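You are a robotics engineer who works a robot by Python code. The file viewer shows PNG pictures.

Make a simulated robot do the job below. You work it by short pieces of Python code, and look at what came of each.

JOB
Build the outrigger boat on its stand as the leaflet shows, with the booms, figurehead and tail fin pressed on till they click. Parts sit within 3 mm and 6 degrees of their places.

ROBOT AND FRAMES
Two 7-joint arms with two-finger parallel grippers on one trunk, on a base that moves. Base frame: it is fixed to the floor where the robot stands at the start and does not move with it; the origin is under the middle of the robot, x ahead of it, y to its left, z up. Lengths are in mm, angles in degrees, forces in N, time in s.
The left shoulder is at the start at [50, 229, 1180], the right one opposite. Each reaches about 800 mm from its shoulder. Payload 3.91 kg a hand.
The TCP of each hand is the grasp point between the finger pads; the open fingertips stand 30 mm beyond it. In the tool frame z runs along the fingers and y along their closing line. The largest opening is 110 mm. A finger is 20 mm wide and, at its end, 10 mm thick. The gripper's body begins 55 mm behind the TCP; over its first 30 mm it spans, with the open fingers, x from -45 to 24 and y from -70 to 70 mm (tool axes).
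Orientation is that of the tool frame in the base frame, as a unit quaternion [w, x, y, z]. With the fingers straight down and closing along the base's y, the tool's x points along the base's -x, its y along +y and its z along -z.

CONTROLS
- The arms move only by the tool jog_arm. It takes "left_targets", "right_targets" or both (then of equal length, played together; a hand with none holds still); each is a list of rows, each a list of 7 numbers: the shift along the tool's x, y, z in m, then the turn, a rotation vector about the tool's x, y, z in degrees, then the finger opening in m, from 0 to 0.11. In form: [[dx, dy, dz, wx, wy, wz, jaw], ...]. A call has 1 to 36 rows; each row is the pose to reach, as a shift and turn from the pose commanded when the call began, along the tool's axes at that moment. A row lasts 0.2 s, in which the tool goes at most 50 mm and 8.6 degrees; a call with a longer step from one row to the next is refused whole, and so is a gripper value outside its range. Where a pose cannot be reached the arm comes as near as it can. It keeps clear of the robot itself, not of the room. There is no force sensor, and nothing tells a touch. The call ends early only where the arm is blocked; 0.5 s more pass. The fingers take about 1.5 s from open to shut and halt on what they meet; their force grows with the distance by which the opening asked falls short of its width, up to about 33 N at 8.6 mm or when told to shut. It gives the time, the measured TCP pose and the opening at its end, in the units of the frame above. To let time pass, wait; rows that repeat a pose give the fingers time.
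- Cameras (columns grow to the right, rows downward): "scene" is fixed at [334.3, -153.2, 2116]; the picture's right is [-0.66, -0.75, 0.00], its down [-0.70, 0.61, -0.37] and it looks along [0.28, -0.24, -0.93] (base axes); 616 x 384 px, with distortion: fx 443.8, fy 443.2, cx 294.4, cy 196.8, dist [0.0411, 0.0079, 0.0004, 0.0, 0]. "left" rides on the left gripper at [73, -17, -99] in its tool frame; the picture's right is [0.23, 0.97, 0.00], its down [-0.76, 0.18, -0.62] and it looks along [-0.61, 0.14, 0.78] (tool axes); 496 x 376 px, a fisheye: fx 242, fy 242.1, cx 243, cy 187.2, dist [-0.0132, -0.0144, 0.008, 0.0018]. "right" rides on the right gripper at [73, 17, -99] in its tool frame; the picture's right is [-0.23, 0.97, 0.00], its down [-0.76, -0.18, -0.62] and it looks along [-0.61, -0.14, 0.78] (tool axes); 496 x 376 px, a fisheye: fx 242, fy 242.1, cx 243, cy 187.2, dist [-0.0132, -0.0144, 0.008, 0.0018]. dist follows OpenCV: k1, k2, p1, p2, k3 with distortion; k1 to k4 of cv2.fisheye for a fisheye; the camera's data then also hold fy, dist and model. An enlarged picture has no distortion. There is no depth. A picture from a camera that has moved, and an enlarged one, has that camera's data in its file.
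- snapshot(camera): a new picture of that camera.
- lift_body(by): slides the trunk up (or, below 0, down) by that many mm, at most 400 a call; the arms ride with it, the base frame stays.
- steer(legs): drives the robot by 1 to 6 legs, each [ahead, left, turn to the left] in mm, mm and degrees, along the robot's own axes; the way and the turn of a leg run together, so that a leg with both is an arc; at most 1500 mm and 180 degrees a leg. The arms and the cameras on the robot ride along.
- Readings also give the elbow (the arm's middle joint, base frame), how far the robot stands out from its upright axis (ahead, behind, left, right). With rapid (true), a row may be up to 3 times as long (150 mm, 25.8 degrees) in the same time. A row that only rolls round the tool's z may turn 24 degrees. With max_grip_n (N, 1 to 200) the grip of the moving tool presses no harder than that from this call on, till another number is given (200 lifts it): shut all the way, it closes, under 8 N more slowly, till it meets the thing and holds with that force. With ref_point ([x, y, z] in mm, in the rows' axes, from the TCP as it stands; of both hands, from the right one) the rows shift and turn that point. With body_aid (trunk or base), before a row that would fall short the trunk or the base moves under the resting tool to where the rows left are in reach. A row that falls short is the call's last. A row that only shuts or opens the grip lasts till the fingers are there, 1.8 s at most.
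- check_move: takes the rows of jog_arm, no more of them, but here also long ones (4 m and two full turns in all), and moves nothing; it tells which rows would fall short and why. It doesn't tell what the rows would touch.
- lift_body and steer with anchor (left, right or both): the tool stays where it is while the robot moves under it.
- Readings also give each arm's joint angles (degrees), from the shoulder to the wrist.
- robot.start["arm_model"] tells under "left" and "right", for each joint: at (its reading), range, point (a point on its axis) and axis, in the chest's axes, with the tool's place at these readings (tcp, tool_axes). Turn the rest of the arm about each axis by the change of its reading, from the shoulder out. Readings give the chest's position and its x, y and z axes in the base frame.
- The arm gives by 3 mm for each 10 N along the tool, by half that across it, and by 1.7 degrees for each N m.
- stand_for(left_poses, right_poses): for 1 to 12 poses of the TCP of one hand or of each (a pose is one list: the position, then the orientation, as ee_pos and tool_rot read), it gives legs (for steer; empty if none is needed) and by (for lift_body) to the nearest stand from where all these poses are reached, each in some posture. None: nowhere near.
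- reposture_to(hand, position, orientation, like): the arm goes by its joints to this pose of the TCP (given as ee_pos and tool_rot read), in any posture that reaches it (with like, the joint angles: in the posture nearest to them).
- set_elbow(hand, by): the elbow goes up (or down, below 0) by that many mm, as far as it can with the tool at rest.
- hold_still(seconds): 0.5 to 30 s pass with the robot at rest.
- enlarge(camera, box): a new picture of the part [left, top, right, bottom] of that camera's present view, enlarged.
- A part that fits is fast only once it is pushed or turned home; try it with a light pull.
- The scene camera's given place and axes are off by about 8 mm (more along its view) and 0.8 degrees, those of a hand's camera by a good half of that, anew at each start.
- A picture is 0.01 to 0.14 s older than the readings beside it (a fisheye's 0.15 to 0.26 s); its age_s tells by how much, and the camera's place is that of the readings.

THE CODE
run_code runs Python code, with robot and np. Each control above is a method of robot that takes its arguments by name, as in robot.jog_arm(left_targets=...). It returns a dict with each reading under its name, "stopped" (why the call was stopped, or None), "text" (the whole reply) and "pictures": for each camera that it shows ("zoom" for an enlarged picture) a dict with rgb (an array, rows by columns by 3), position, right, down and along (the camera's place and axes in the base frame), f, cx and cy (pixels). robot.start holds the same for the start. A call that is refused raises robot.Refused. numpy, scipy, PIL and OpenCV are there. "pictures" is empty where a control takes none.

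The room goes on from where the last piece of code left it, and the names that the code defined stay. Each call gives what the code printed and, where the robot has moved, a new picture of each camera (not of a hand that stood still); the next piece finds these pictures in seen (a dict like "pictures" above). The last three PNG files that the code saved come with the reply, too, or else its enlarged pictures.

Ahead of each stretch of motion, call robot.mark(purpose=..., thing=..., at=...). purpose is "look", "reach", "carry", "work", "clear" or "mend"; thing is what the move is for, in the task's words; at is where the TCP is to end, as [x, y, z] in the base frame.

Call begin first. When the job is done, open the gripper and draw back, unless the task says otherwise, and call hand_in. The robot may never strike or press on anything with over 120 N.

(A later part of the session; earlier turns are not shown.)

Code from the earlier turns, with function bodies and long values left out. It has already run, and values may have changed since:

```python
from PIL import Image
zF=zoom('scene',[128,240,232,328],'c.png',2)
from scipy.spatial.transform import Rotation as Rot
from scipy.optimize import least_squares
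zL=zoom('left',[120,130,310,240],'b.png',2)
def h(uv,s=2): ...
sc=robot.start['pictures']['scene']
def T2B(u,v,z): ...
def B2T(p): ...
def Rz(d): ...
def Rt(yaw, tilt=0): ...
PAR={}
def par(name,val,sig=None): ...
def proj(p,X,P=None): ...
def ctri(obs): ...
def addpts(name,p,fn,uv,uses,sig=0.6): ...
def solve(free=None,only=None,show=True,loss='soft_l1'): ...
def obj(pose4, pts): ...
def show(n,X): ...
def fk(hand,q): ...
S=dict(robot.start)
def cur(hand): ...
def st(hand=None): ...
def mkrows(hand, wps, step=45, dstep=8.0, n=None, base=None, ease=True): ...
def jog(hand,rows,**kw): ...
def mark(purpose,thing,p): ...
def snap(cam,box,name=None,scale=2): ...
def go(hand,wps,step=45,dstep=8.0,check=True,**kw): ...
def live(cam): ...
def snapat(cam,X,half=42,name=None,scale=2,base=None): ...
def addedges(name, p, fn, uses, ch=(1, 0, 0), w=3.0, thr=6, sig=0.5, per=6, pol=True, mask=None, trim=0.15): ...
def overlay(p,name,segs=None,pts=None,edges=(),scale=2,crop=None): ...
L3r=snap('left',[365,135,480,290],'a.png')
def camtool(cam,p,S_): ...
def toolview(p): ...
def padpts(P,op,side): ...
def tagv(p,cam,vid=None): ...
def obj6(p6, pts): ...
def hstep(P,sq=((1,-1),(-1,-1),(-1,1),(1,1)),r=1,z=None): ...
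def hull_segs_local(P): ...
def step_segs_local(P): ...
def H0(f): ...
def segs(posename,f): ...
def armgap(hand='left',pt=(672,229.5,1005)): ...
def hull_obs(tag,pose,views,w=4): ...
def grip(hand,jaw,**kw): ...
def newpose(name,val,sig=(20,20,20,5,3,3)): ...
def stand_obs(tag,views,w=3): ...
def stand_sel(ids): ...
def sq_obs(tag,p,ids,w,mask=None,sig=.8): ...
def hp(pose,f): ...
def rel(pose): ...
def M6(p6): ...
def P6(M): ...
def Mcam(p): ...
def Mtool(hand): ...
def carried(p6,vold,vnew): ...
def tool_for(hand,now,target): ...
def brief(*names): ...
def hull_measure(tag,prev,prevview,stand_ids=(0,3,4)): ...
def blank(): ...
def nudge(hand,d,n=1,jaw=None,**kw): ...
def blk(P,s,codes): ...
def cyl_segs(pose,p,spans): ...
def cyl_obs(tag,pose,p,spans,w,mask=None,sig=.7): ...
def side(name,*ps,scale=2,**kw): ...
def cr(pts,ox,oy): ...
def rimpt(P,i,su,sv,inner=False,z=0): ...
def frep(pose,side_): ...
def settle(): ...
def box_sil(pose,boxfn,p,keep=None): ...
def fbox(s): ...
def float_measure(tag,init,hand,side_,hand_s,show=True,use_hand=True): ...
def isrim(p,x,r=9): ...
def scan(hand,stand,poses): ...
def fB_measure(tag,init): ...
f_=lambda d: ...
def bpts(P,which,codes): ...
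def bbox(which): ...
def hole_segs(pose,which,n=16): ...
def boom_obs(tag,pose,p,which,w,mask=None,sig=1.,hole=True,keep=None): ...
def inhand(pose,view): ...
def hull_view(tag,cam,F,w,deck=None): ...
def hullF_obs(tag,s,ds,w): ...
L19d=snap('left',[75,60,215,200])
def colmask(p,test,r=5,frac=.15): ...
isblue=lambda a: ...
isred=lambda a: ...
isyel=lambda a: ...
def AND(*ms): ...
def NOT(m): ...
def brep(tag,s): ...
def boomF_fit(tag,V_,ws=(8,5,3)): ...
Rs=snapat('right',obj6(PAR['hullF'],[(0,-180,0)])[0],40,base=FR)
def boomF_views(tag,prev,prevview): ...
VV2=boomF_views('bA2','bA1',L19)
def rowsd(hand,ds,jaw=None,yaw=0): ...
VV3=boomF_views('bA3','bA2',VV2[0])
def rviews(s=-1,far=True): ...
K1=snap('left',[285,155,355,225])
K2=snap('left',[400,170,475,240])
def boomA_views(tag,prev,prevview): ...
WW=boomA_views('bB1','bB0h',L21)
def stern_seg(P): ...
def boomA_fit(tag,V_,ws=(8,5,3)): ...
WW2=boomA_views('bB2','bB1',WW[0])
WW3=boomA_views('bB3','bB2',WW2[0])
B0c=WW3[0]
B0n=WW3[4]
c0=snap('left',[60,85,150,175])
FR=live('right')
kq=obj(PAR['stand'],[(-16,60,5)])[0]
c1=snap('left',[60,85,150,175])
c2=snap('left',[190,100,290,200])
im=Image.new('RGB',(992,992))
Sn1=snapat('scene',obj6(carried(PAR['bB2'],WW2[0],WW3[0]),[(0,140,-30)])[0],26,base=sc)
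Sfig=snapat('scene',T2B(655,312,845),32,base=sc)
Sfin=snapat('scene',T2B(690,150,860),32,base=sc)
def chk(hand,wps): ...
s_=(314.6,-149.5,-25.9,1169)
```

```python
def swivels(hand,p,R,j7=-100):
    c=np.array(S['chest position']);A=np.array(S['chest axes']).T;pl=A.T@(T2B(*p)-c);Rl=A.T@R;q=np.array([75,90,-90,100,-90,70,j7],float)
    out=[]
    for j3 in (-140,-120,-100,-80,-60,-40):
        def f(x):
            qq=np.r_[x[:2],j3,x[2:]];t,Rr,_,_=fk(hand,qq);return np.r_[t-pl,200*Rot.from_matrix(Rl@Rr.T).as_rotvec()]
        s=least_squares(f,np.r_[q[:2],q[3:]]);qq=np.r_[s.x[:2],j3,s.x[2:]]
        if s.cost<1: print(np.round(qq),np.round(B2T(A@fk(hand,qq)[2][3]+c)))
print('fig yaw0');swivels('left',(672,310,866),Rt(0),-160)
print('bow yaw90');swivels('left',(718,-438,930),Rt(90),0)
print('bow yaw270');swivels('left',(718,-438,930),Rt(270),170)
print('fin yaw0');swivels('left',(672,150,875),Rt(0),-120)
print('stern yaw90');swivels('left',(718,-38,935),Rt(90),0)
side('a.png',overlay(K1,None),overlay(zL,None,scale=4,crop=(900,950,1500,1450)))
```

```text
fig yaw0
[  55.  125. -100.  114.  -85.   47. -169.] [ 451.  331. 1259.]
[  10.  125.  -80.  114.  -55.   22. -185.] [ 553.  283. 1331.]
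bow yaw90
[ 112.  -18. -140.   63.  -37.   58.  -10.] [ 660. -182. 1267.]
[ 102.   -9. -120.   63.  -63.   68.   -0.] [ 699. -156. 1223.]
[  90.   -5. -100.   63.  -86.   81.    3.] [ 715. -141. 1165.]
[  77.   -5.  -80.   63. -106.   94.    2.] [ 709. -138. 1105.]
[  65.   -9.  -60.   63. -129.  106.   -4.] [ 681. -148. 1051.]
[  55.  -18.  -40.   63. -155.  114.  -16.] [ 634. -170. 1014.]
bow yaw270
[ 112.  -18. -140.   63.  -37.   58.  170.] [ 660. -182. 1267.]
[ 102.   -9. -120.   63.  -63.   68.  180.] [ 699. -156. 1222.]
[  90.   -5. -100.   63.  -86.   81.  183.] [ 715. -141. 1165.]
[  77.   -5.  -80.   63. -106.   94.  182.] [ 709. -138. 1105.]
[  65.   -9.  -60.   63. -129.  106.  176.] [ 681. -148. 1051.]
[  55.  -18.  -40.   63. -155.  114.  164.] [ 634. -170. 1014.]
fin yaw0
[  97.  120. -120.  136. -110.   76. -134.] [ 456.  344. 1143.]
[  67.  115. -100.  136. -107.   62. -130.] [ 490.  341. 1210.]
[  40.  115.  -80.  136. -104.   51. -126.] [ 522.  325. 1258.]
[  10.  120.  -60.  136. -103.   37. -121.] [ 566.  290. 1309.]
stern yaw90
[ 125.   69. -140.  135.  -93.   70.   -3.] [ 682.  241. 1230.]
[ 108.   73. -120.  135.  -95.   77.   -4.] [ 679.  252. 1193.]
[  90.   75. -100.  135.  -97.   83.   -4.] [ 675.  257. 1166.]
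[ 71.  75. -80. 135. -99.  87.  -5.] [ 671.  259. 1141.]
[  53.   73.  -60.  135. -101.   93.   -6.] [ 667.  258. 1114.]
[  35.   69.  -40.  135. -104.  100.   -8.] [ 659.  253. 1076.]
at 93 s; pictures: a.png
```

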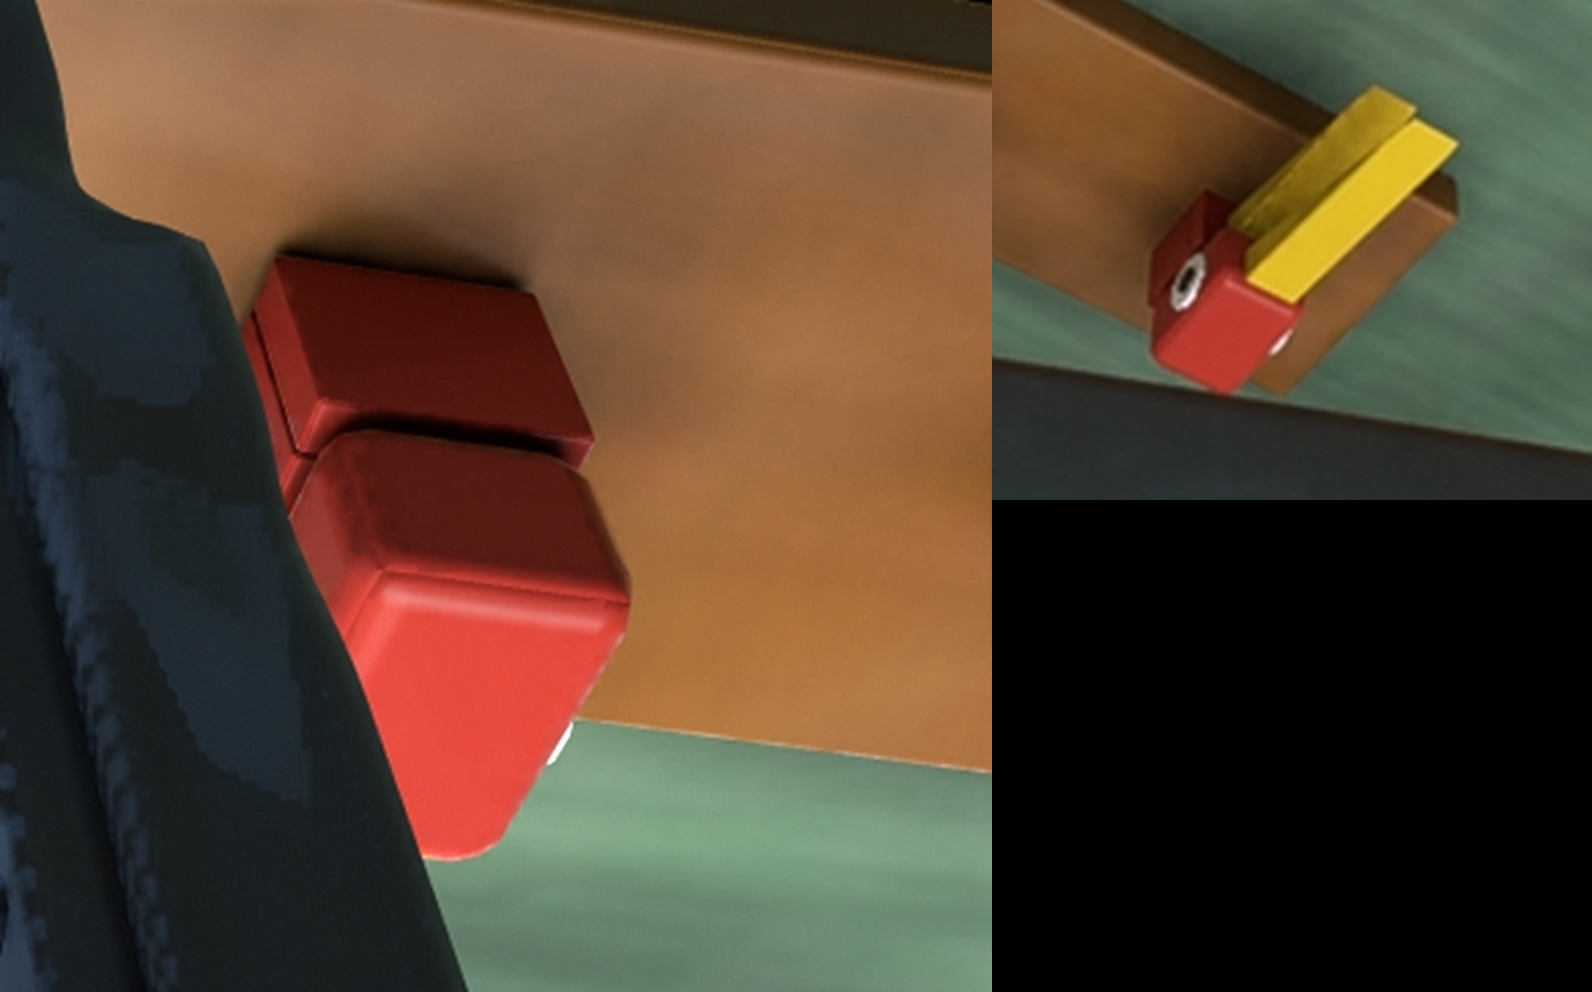

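```python
par('fg',[9.5,14,5,-78,42,5.5,-15,36],[2,4,2,10,8,2,5,6]) # socket half, height; tip half, v, z; root half, v, z
def fpts(P,codes):
    a,hh,tw,tv,tz,rw,rv,rz=P['fg'];L=[];sg={'+':1,'-':-1}
    for c in codes:
        if c[0]=='T': L.append((sg[c[1]]*tw,tv,tz))
        elif c[0]=='R': L.append((sg[c[1]]*rw,rv,rz))
        else: L.append((sg[c[0]]*a,sg[c[1]]*a,hh if c[2]=='t' else 0))
    return np.array(L,float)
newpose('fg0',[672,310,814,-88,0,0],(10,10,5,5,1,2));FU=['fg0','fg']
addpts('fg0a',K1,hp('fg0',lambda P:fpts(P,['-+b','++b','-+t','++t'])),h([(279,256),(535,294),(323,400),(596,439)]),FU,1)
addpts('fg0b',Sfig,hp('fg0',lambda P:fpts(P,['++b','+-b','++t','R+','R-'])),h([(728,212),(762,351),(694,198),(676,406),(596,433)]),FU,1)
addpts('fg0c',zL,hp('fg0',lambda P:fpts(P,['+-b','++b','T+','T-','R+','R-'])),h(np.array([(216,189),(158,253),(426,119),(467,144),(254,278),(302,303)])+[900,950],4),FU,.7)
addpts('fg0d',zF,hp('fg0',lambda P:fpts(P,['T+','T-'])),h([(410,706),(378,716)]),FU,.7)
solve(only=['fg0'],free=FU)
show('head top',ctri([(Sfig,h((615,312))),(K1,h((465,715)))]))
side('a.png',overlay(K2,None,scale=3,crop=(0,350,1400,1150)))
side('b.png',overlay(L3r,None,scale=4,crop=(150,400,650,1000)),overlay(zF,None,scale=4,crop=(1450,130,1850,760)),overlay(zL,None,scale=4,crop=(180,740,580,1240)))
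```

```text
fg [ 10.71  17.49   4.93 -77.54  44.06   5.82 -20.61  35.26] +- [0.08 0.31 0.24 0.59 1.27 0.18 0.4  0.75]
fg0 [670.18 309.02 815.99 -89.12  -0.17   2.68] +- [0.15 0.15 0.21 0.27 0.45 0.7 ]
{'fg0a': 0.37, 'fg0b': 0.2, 'fg0c': 0.6, 'fg0d': 0.29}
head top [664.4  307.86 849.99] [0.91, 0.91]
at 93 s; pictures: a.png, b.png
```

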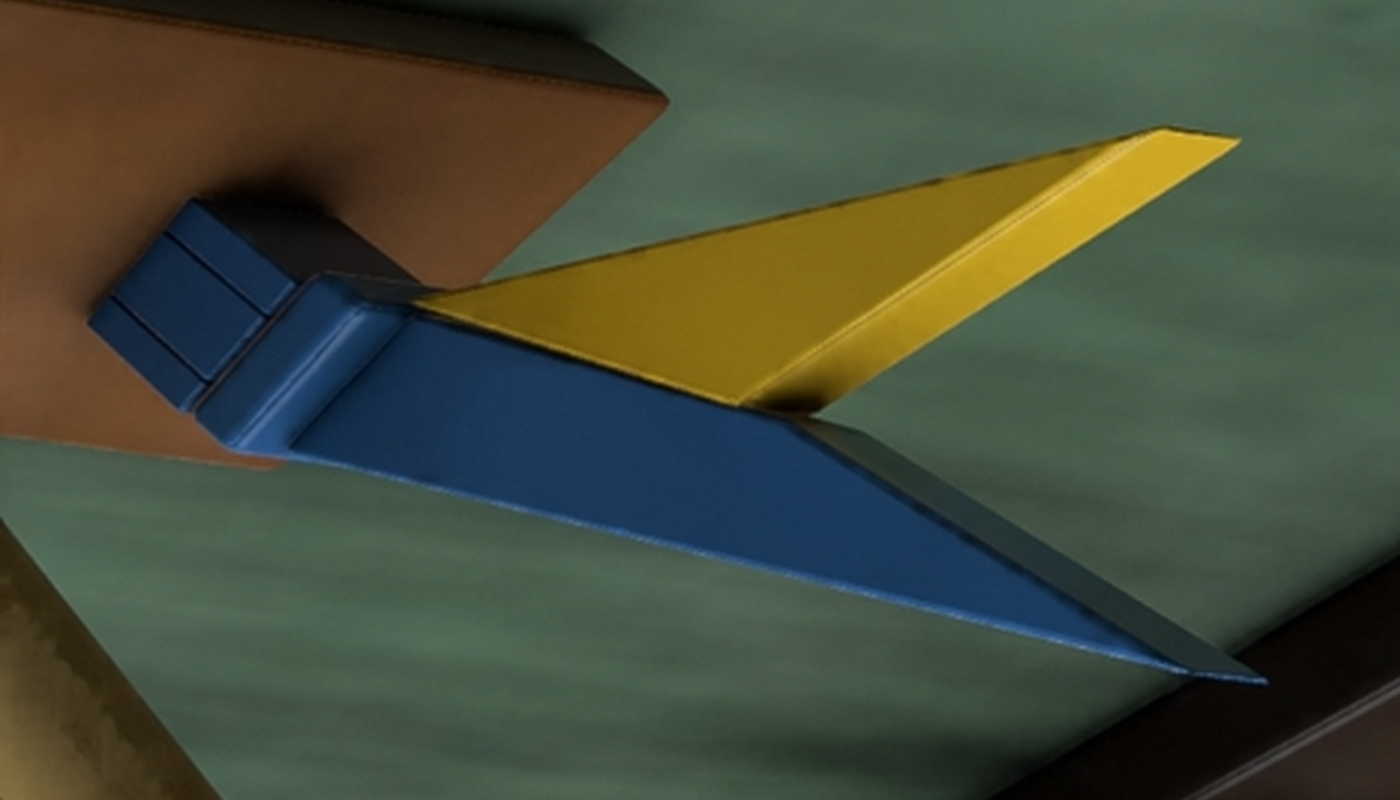

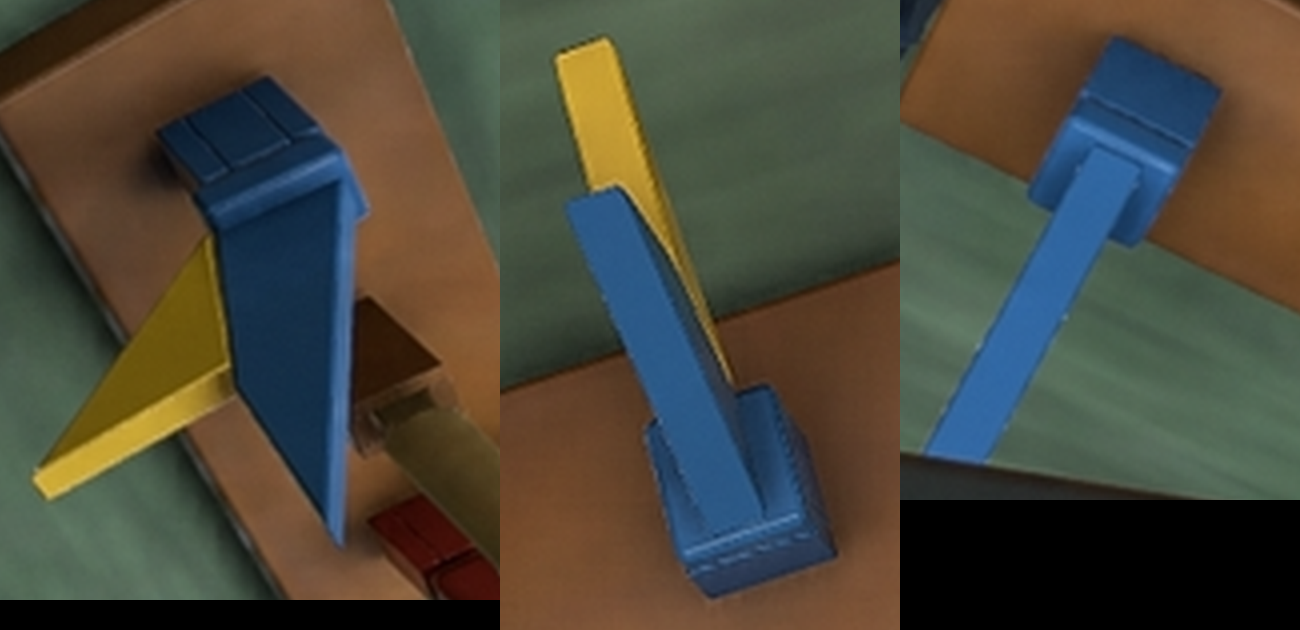

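```python
f=PAR['fg0'];Rg=Rt(f[3]+90);G=B2T(obj6(f*[1,1,1,1,0,0],[(0,-4,46)])[0]);print(G)
p0=B2T(cur('left')[0])
mark('reach','figurehead',G)
wps=[(p0+[0,0,42],Rt(180),35),((790,0,990),Rt(140),37),((830,190,1000),Rt(70),39),((775,315,970),Rt(12),40),((690,311,935),Rg,40),(G+[0,0,45],Rg,40)]
rows=mkrows('left',wps);print(len(rows))
r=go('left',wps);settle();st('left')
FL=live('left');G1=snapat('left',obj6(f,[(0,-5,20)])[0],42,base=FL);G1w=snap('left',[170,0,330,160])
ALL=['-+b','++b','+-b','--b','-+t','++t','+-t','--t','T+','T-','R+','R-']
side('a.png',overlay(G1,None,pts=obj6(f,fpts(PAR,ALL))),overlay(G1w,None,pts=obj6(f,fpts(PAR,ALL))))
```

```text
[666.18 308.95 861.99]
26
left [663.45 309.37 908.  ] yaw 0.90 lean [-0.02  0.11] open 39.1 q [  71.  133.  -99.  118.  -89.   64. -170.] elbow [ 393.  329. 1233.]
chest [ 316.96 -150.43 1171.1 ] head -25.9 t 98.2
left [663.66 309.13 908.4 ] yaw 0.90 lean [-0.25  0.07] open 39.1 q [  71.  133.  -99.  118.  -89.   64. -170.] elbow [ 396.  332. 1232.]
chest [ 316.87 -150.47 1171.1 ] head -25.9 t 98.7
at 99 s; pictures: scene, left, a.png
```

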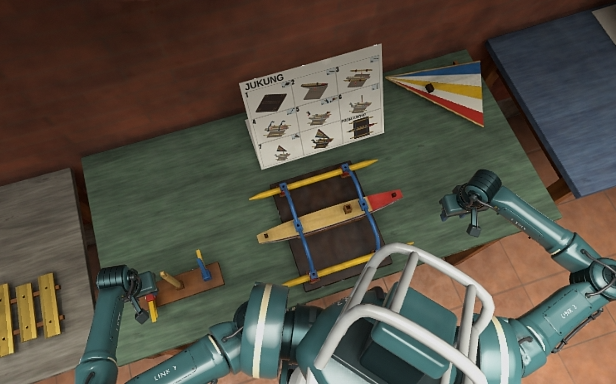

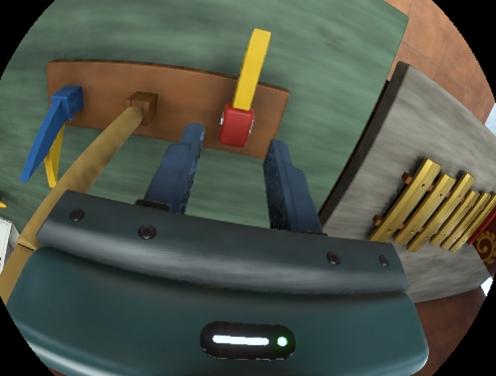

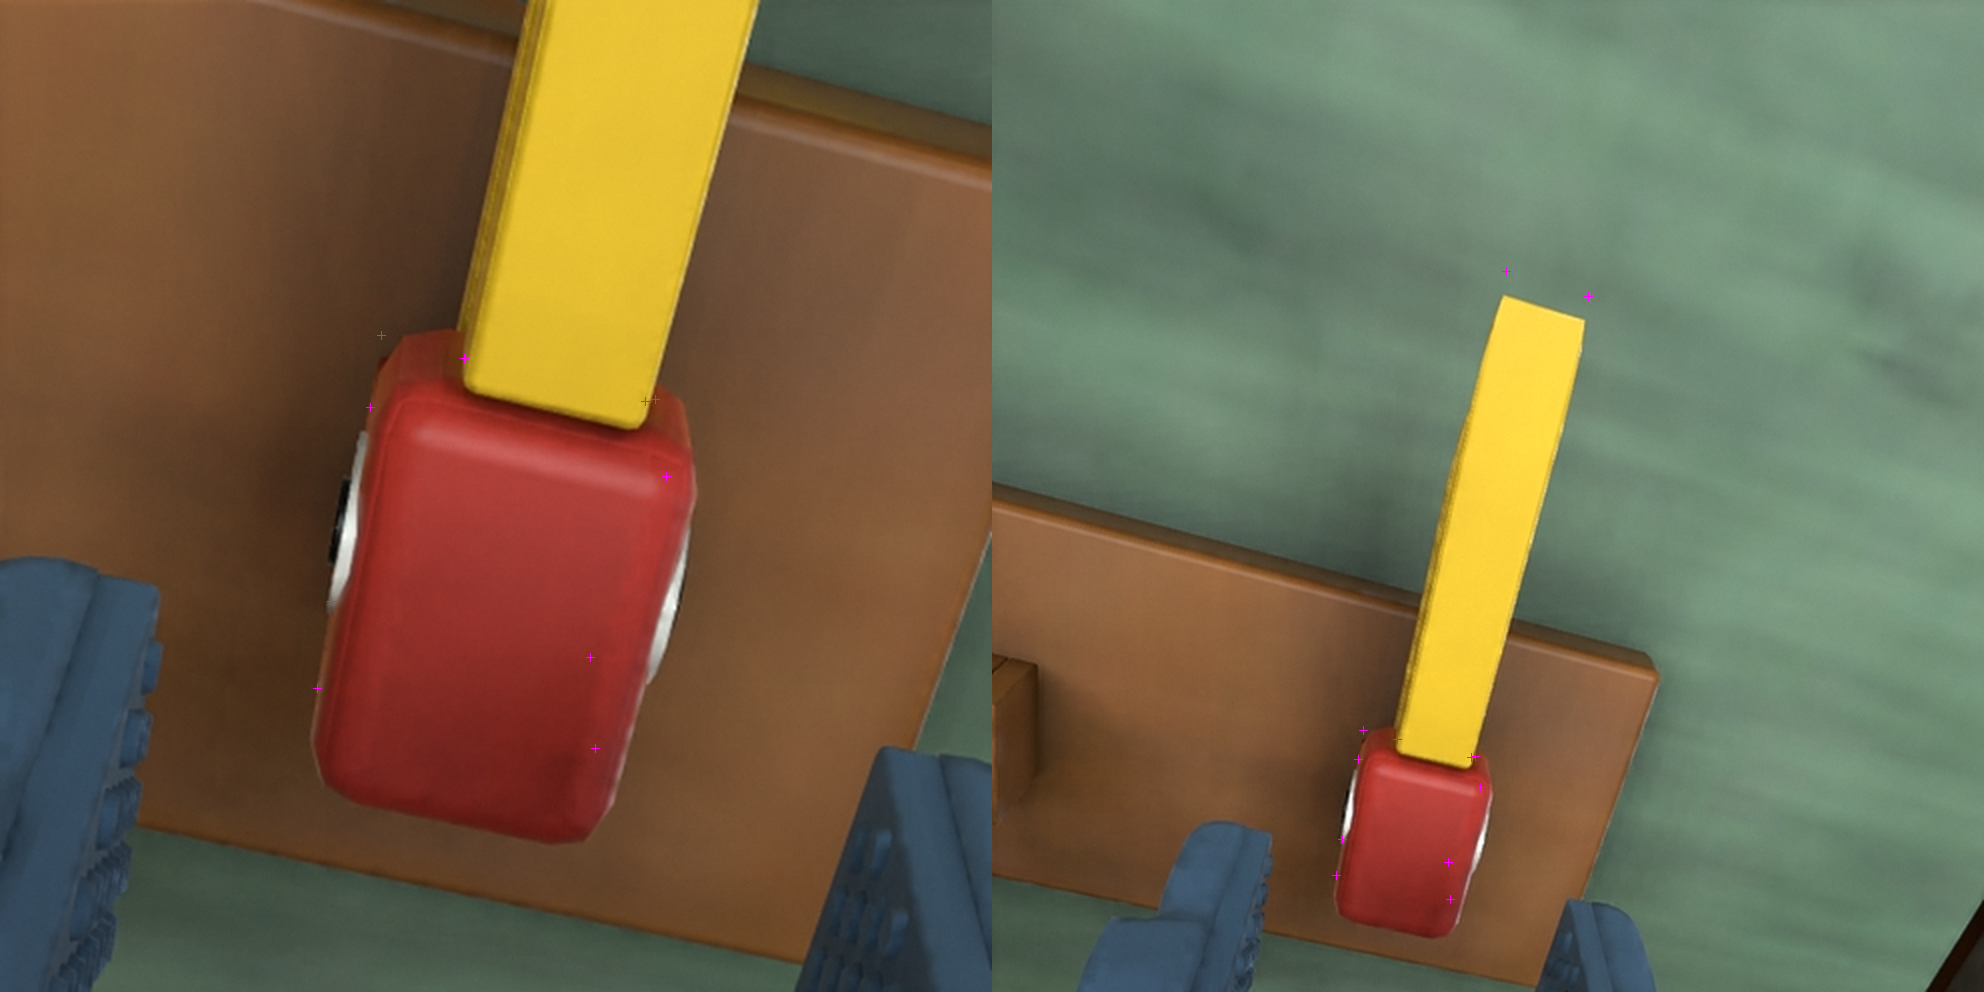

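```python
addpts('fg0e',G1,hp('fg0',lambda P:fpts(P,['R+','R-','+-b'])),h([(463,389),(643,433),(380,357)]),FU,2)
addpts('fg0f',G1w,hp('fg0',lambda P:fpts(P,['T+','T-'])),h([(512,295),(593,320)]),FU,1)
solve(only=['fg0'],free=FU+['v_'+G1['vid'],'v_'+K1['vid']])
N1=snap('left',[15,80,105,195]);N2=snap('left',[118,82,168,132])
Sfin=snapat('scene',T2B(690,150,860),32,base=sc)
side('a.png',overlay(N1,None),overlay(Sfin,None,crop=(350,0,950,770)))
```

```text
fg [ 10.71  17.5    4.95 -76.96  42.87   5.83 -20.4   35.05] +- [0.08 0.3  0.14 0.49 1.22 0.13 0.41 0.77]
fg0 [670.15 309.   816.2  -89.29  -0.19   2.7 ] +- [0.2  0.18 0.45 0.2  0.39 0.68]
v_L57 [ 0.29  0.08 -0.09 -0.01  0.02 -0.  ] +- [0.27 0.34 0.38 0.05 0.05 0.05]
v_L71 [ 0.17 -1.18 -0.62  0.06  0.    0.01] +- [0.2  0.24 0.36 0.05 0.05 0.05]
{'fg0a': 0.29, 'fg0b': 0.44, 'fg0c': 0.58, 'fg0d': 0.74, 'fg0e': 0.41, 'fg0f': 0.3}
at 99 s; pictures: a.png
```

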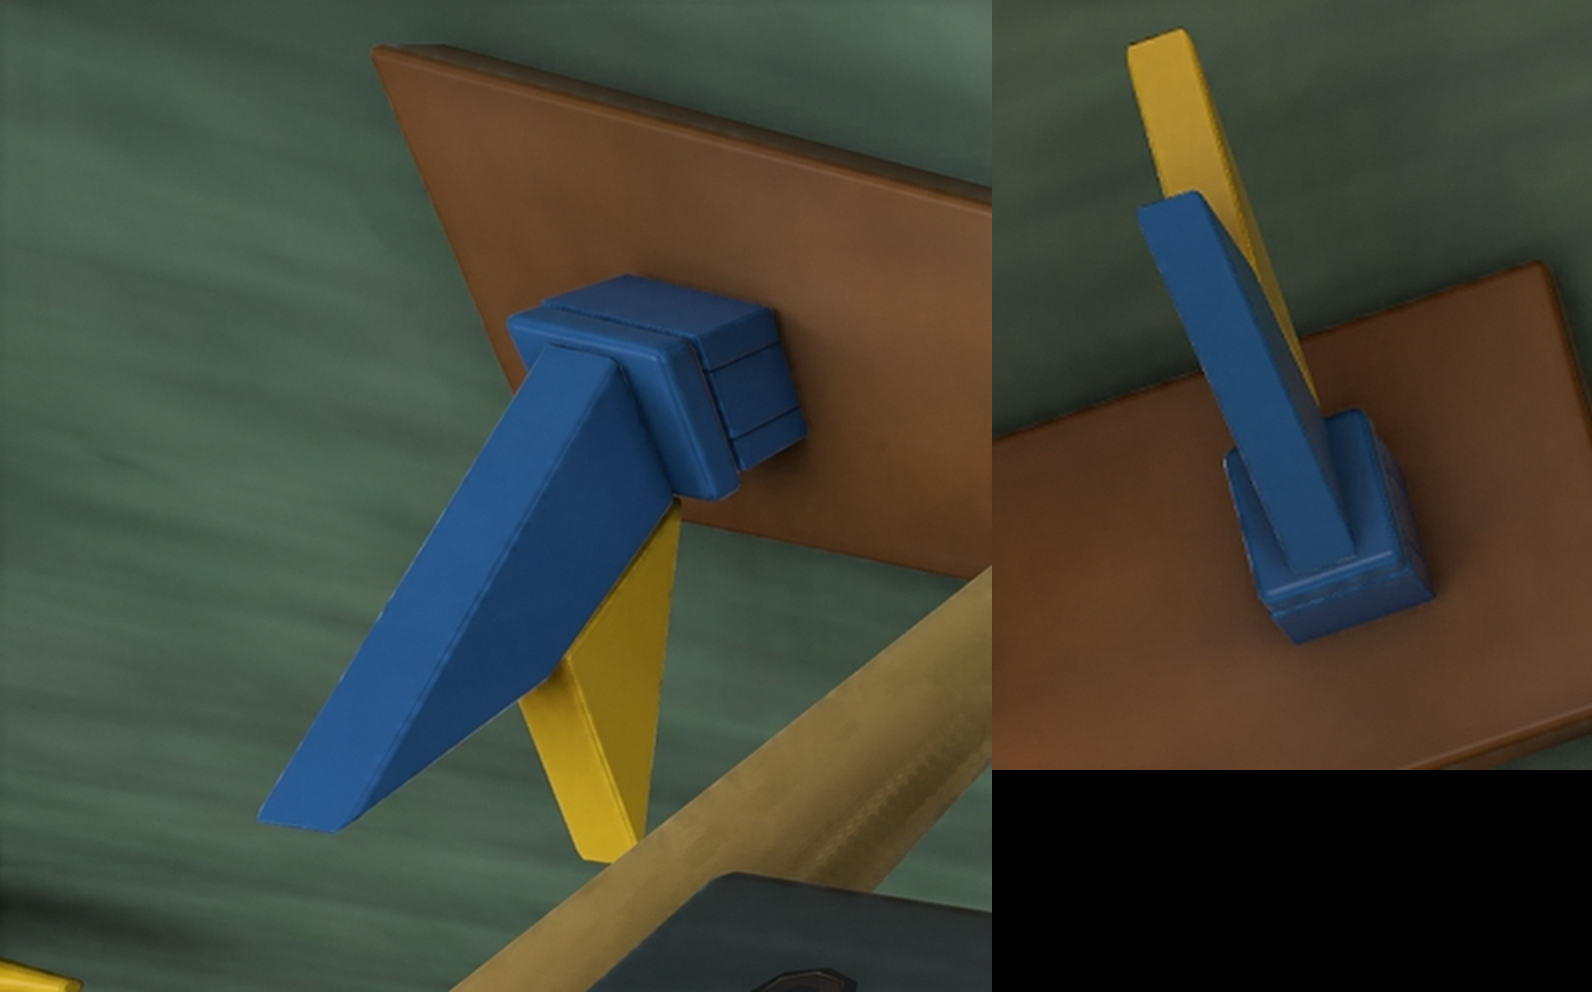

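```python
p0=B2T(cur('left')[0]);G2=p0+[3.2,0,-46.2]
r=go('left',[(G2+[0,0,20],Rg,37),(G2,Rg,35)],step=25)
r=grip('left',0);blank()
if 16<S['left_opening']<26:
    mark('carry','figurehead',(718.9,-434,942))
    p0=B2T(cur('left')[0])
    wps=[(p0+[0,0,22],Rg),(p0+[12,1,62],Rg),((770,312,965),Rt(8)),((835,200,995),Rt(40)),((810,-20,995),Rt(75)),((745,-300,985),Rt(90)),((720,-425,965),Rt(90.2)),((719.1,-434.3,945),Rt(90.2))]
    rows=mkrows('left',wps);print(len(rows),robot.check_move(left_targets=rows)['text'])
```

```text
left [668.4 308.2 862.4] yaw 0.90 lean [0.31 0.18] open 39.1 q [  72.  128. -108.  115.  -94.   56. -167.] elbow [ 420.  342. 1215.]
chest [ 316.77 -150.5  1171.6 ] head -25.9 t 99.9
left [668.5  308.46 862.3 ] yaw 0.90 lean [0.18 0.27] open 21.2 q [  72.  128. -108.  115.  -94.   56. -167.] elbow [ 420.  342. 1215.]
chest [ 316.96 -150.43 1171.6 ] head -25.9 t 100.4
24 every row is in reach
at 100 s; pictures: scene, left, z.png
```

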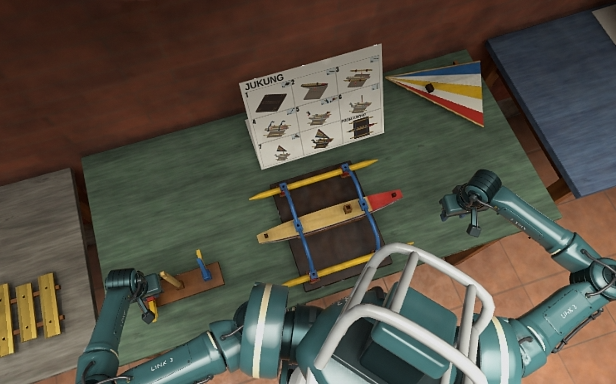

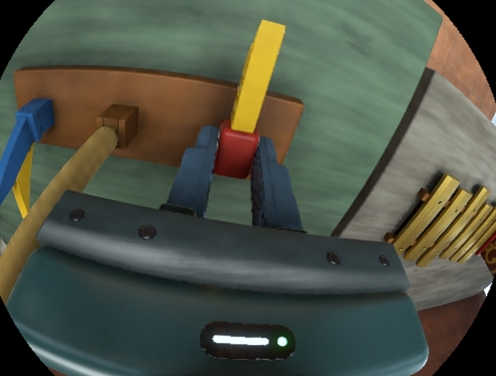

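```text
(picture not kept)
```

```python
par('sp',[5,14,-201,201],[1,4,4,4])
def spbox(s): return lambda P:(np.array([0,P['sp'][2 if s<0 else 3],P['sp'][1]/2-.4]),np.array([P['sp'][0],P['sp'][0],P['sp'][1]/2-.4]))
def sp_obs(tag,p,s,w,pose='hullF',mask=None): return addedges(tag,p,box_sil(pose,spbox(s),p),[pose,'sp'],ch=(-1,0,0),w=w,thr=5,sig=.8,per=5,trim=.2,mask=mask)
vs=[(L19d,-1),(VV2[2],-1),(VV3[2],-1),(Rs,-1),(WW[3],1),(WW2[3],1),(WW3[3],1)]
for w in (14,8,4):
    for i,(p,s) in enumerate(vs): sp_obs(f'sp{i}',p,s,w)
    solve(only=['sp'],free=['sp'],show=w==4)
side('a.png',*[overlay(vs[i][0],None,box_sil('hullF',spbox(vs[i][1]),vs[i][0])(PAR),edges=[f'sp{i}'],scale=1) for i in(2,3,6)])
```

```text
sp [   4.93   12.65 -195.7   195.17] +- [0.02 0.07 0.04 0.05]
{'sp0': 0.95, 'sp1': 1.17, 'sp2': 0.55, 'sp3': 1.16, 'sp4': 1.69, 'sp5': 0.22, 'sp6': 0.68}
at 100 s; pictures: a.png
```

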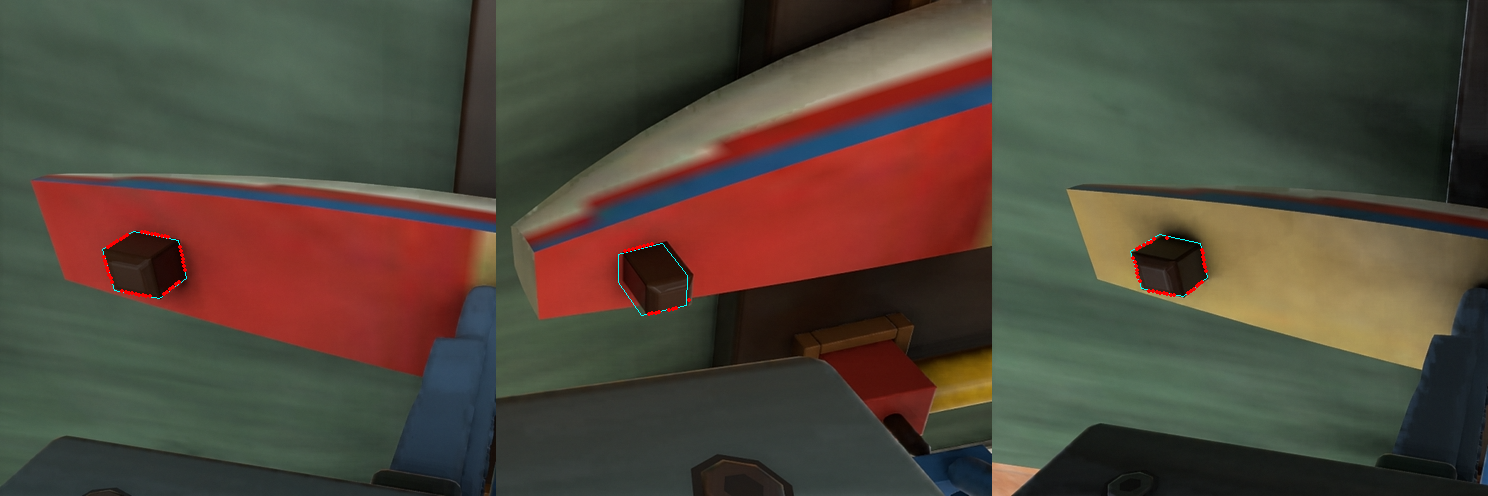

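```python
mark('carry','figurehead',(719.3,-435.2,944.5))
wps=[(p0+[0,0,22],Rg),(p0+[12,1,62],Rg),((770,312,965),Rt(8)),((835,200,995),Rt(40)),((810,-20,995),Rt(75)),((745,-300,985),Rt(90)),((720,-427,965),Rt(90.2)),((719.3,-435.2,944.5),Rt(90.2))]
r=go('left',wps);settle();st('left')
newpose('fg1',[719.3,-433.4,898,0,0,2.7],(5,5,5,2,2,2))
def fig_views(f):
    FL=live('left');FR=live('right')
    return dict(Lc=snap('left',[190,90,290,190]),Lw=snap('left',[170,0,330,160]),R=snapat('right',obj6(f,[(0,0,0)])[0],26,base=FR),Rw=snapat('right',obj6(f,[(0,-30,15)])[0],60,base=FR),S=snapat('scene',obj6(f,[(0,-20,10)])[0],40,base=sc))
X=fig_views(PAR['fg1'])
side('a.png',overlay(X['R'],None,box_sil('hullF',spbox(-1),X['R'])(PAR),obj6(PAR['fg1'],fpts(PAR,ALL))),overlay(X['Lw'],None,segs('hullF',hull_segs_local)(PAR),obj6(PAR['fg1'],fpts(PAR,ALL))))
side('b.png',overlay(X['Rw'],None,scale=1),overlay(X['S'],None,scale=1))
```

```text
left [ 719.94 -432.72  946.8 ] yaw 90.21 lean [ 0.06 -0.32] open 21.1 q [  80.   -4.  -82.   65. -102.   93.    4.] elbow [ 714. -132. 1121.]
chest [ 315.31 -149.6  1172.7 ] head -25.9 t 105.6
left [ 719.77 -432.58  947.1 ] yaw 90.21 lean [ 0.   -0.41] open 21.1 q [  80.   -3.  -82.   65. -102.   93.    3.] elbow [ 716. -134. 1122.]
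chest [ 315.13 -149.68 1172.6 ] head -25.9 t 106.1
at 106 s; pictures: scene, left, a.png, b.png
```

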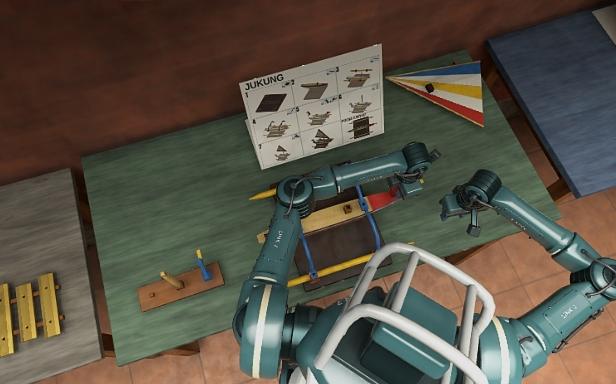

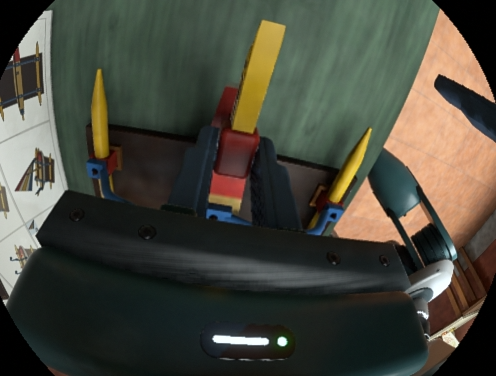

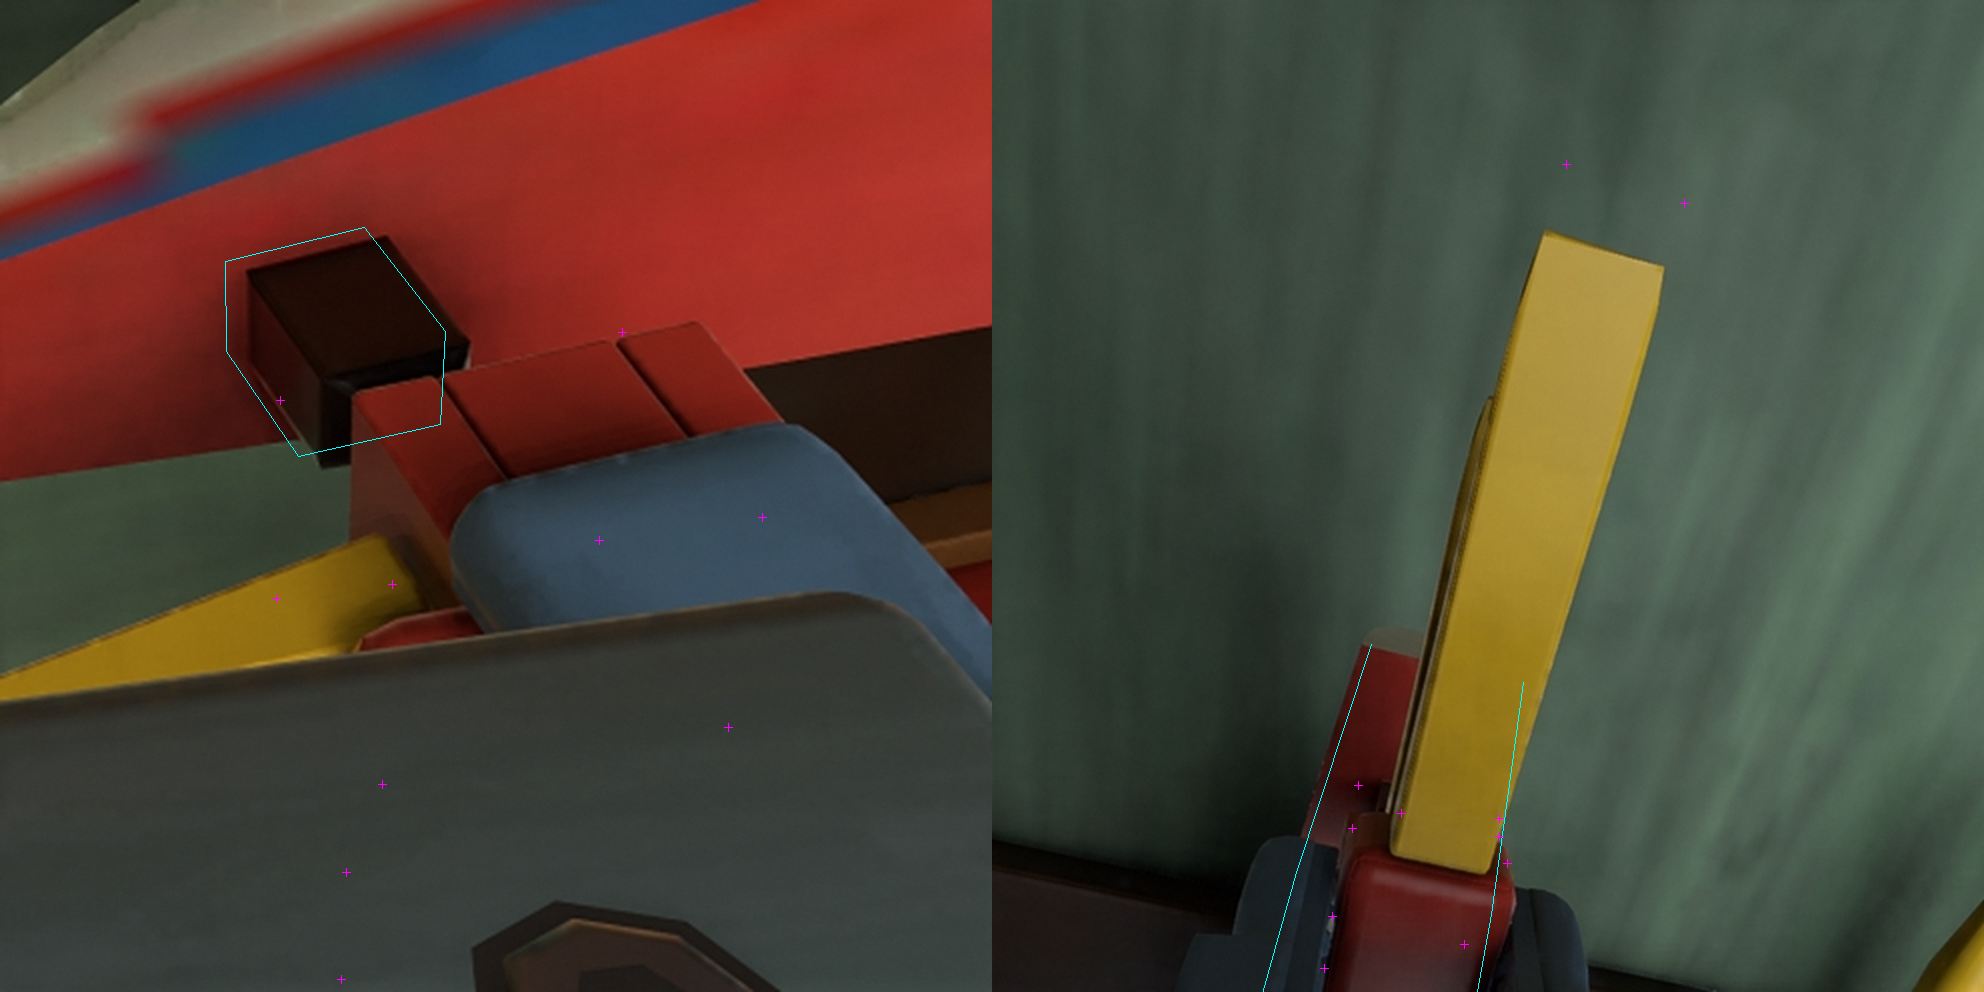

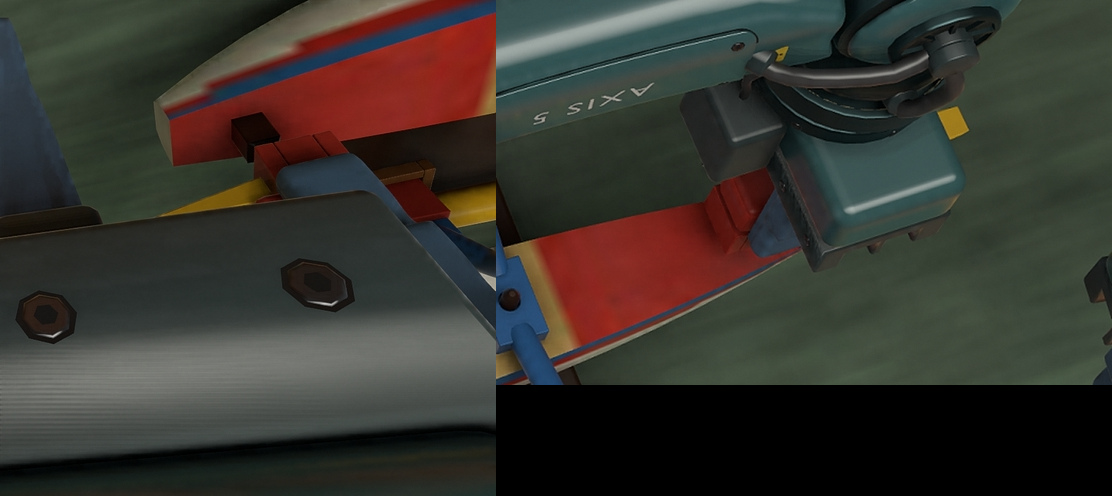

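```python
PAR['sp'][:]=[5,12.6,-195.2,195.2]
def pegpts(P,s,codes,pose='hullF'):
    sg={'+':1,'-':-1};v=P['sp'][2 if s<0 else 3];return obj6(P[pose],[(sg[c[0]]*5,v+sg[c[1]]*5,12 if c[2]=='t' else 0) for c in codes])
FU=['fg1','fg']
addpts('fg1p',X['R'],lambda P:pegpts(P,-1,['--b','-+b','-+t','--t','+-t']),h([(246,270),(388,236),(470,343),(322,380),(321,468)]),['hullF','sp'],1.2)
addpts('fg1a',X['R'],hp('fg1',lambda P:fpts(P,['--b','-+b'])),h([(352,393),(697,321)]),FU,1.2)
addpts('fg1b',X['Lw'],hp('fg1',lambda P:fpts(P,['T+','T-','R+','R-'])),h([(553,230),(673,267),(398,852),(497,877)]),FU,1.)
addpts('fg1h',X['Lw'],hp('hullF',lambda P:np.array([(12.15,-220,0)])),h([(371,644)]),['hullF'],1.)
addpts('fg1s',X['S'],hp('fg1',lambda P:fpts(P,['++b','-+b','T+','T-'])),[(209,203),(235,257),(459,107),(474,131)],FU,1.)
fr=['fg1','v_'+X['R']['vid'],'v_'+X['Lw']['vid'],'hullF']
solve(only=['fg1'],free=fr,show=False)
for w in (5,3):
    addedges('fg1e',X['R'],box_sil('fg1',lambda P:(np.array([0,0,P['fg'][1]/2]),np.array([P['fg'][0],P['fg'][0],P['fg'][1]/2])),X['R']),FU,ch=(1,0,0),w=w,thr=2,sig=1,per=6,pol=False,mask=lambda x:x[1]<205 or (x[0]<185 and 240<x[1]<268))
    addedges('fg1d',X['Lw'],segs('hullF',hull_segs_local),['hullF','hw'],ch=(1,-.5,-.5),w=w,sig=.7,per=8,thr=5,mask=lambda x:x[0]<190 and x[1]<410)
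    addedges('fg1D',X['S'],segs('hullF',hull_segs_local),['hullF','hw'],ch=(1,-.5,-.5),w=w,sig=.7,per=8,thr=5,mask=lambda x:60<x[0]<200)
    addedges('fg1R',X['Rw'],segs('hullF',hull_segs_local),['hullF','hw'],ch=(1,-.5,-.5),w=w,sig=.7,per=8,thr=5,mask=lambda x:x[0]<230 or 345<x[0]<480)
    solve(only=['fg1'],free=fr,show=w==3)
def rel6(a,b,off): 
    M=M6(PAR[b]);M[:3,3]=obj6(PAR[b],[off])[0];return P6(M)
pegB=rel6('fg1','hullF',(0,-195.2,0));print('socket - peg',PAR['fg1']-pegB);inhand('fg1',X['Lw'])
side('a.png',overlay(X['R'],None,box_sil('hullF',spbox(-1),X['R'])(PAR),obj6(PAR['fg1'],fpts(PAR,ALL)),edges=['fg1e'],scale=1),overlay(X['S'],None,None,obj6(PAR['fg1'],fpts(PAR,ALL)),edges=['fg1D'],scale=1))
```

```text
fg1 [ 717.83 -430.04  899.19    0.23    0.93    1.45] +- [0.26 0.18 0.26 0.19 0.51 0.3 ]
hullF [ 718.93 -238.29  877.69    0.32    0.01   -0.05] +- [0.17 0.19 0.25 0.06 0.05 0.05]
v_L75 [ 1.    0.08  0.2  -0.01  0.03  0.01] +- [0.19 0.28 0.27 0.05 0.05 0.05]
v_R75 [-0.35 -0.23  0.3   0.02 -0.03  0.04] +- [0.28 0.22 0.34 0.05 0.04 0.04]
{'fg1p': 0.99, 'fg1a': 0.53, 'fg1b': 0.57, 'fg1h': 0.58, 'fg1s': 1.9, 'fg1e': 0.52, 'fg1d': 0.15, 'fg1D': 0.16, 'fg1R': 0.24}
socket - peg [-2.19  3.45 21.32 -0.08  0.92  1.5 ]
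origin in tool [-3.06  0.73 47.16]
at 106 s; pictures: a.png
```

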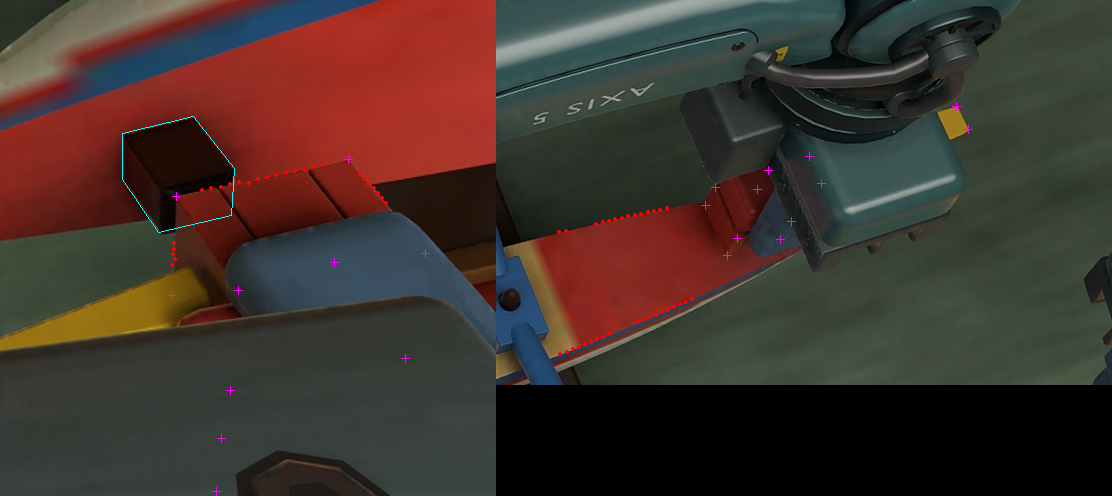

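```python
now=PAR['fg1'].copy();now[4]=.3;now[0]+=.3
tg=pegB+[0,0,16,0,0,0];tg[4:]=0
r=go('left',[tool_for('left',now,tg)],step=4);settle()
def fig_fit(tag,init,prevtag,prevX,ws=(10,6,3)):
    X=fig_views(init);newpose(tag,carried(PAR[prevtag],prevX['Lw'],X['Lw']),(2,2,2,.5,.4,.5));FU=[tag,'fg']
    addpts(tag+'b',X['Lw'],hp(tag,lambda P:fpts(P,['T+','T-','R+','R-'])),h([(553,230),(673,267),(398,852),(497,877)]),FU,1.)
    fr=[tag,'v_'+X['R']['vid'],'v_'+X['Lw']['vid']];sb=lambda P:(np.array([0,0,P['fg'][1]/2]),np.array([P['fg'][0],P['fg'][0],P['fg'][1]/2]))
    for w in ws:
        addedges(tag+'d',X['Lw'],segs('hullF',hull_segs_local),['hullF','hw'],ch=(1,-.5,-.5),w=w,sig=.7,per=8,thr=5,mask=lambda x:x[0]<200 and x[1]<410)
        addedges(tag+'R',X['Rw'],segs('hullF',hull_segs_local),['hullF','hw'],ch=(1,-.5,-.5),w=w*.6,sig=.7,per=8,thr=5,mask=lambda x:x[0]<230 or 345<x[0]<480)
        addedges(tag+'Rb',X['Rw'],segs('hullF',lambda P:np.array([[(12.15,-220,0),(-12.15,-220,0),(0,-200,0)]])),['hullF'],ch=(1,-.5,-.5),w=w*.6,sig=.7,per=6,thr=5)
        solve(only=[tag],free=fr,show=False)
    return X
X2=fig_fit('fg2',tg,'fg1',X);print(PAR['fg2']-pegB)
side('a.png',overlay(X2['R'],None,box_sil('hullF',spbox(-1),X2['R'])(PAR),obj6(PAR['fg2'],fpts(PAR,ALL))),overlay(X2['Lw'],None,segs('hullF',hull_segs_local)(PAR),obj6(PAR['fg2'],fpts(PAR,ALL)),scale=1))
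```

```text
left [ 721.06 -436.16  942.3 ] yaw 90.11 lean [ 0.29 -1.84] open 21.1 q [  80.   -3.  -82.   66. -103.   91.    3.] elbow [ 718. -127. 1121.]
chest [ 315.22 -149.64 1172.6 ] head -25.9 t 106.8
[-0.2  -0.33 17.53 -0.23  0.65  0.17]
at 107 s; pictures: scene, left, a.png
```

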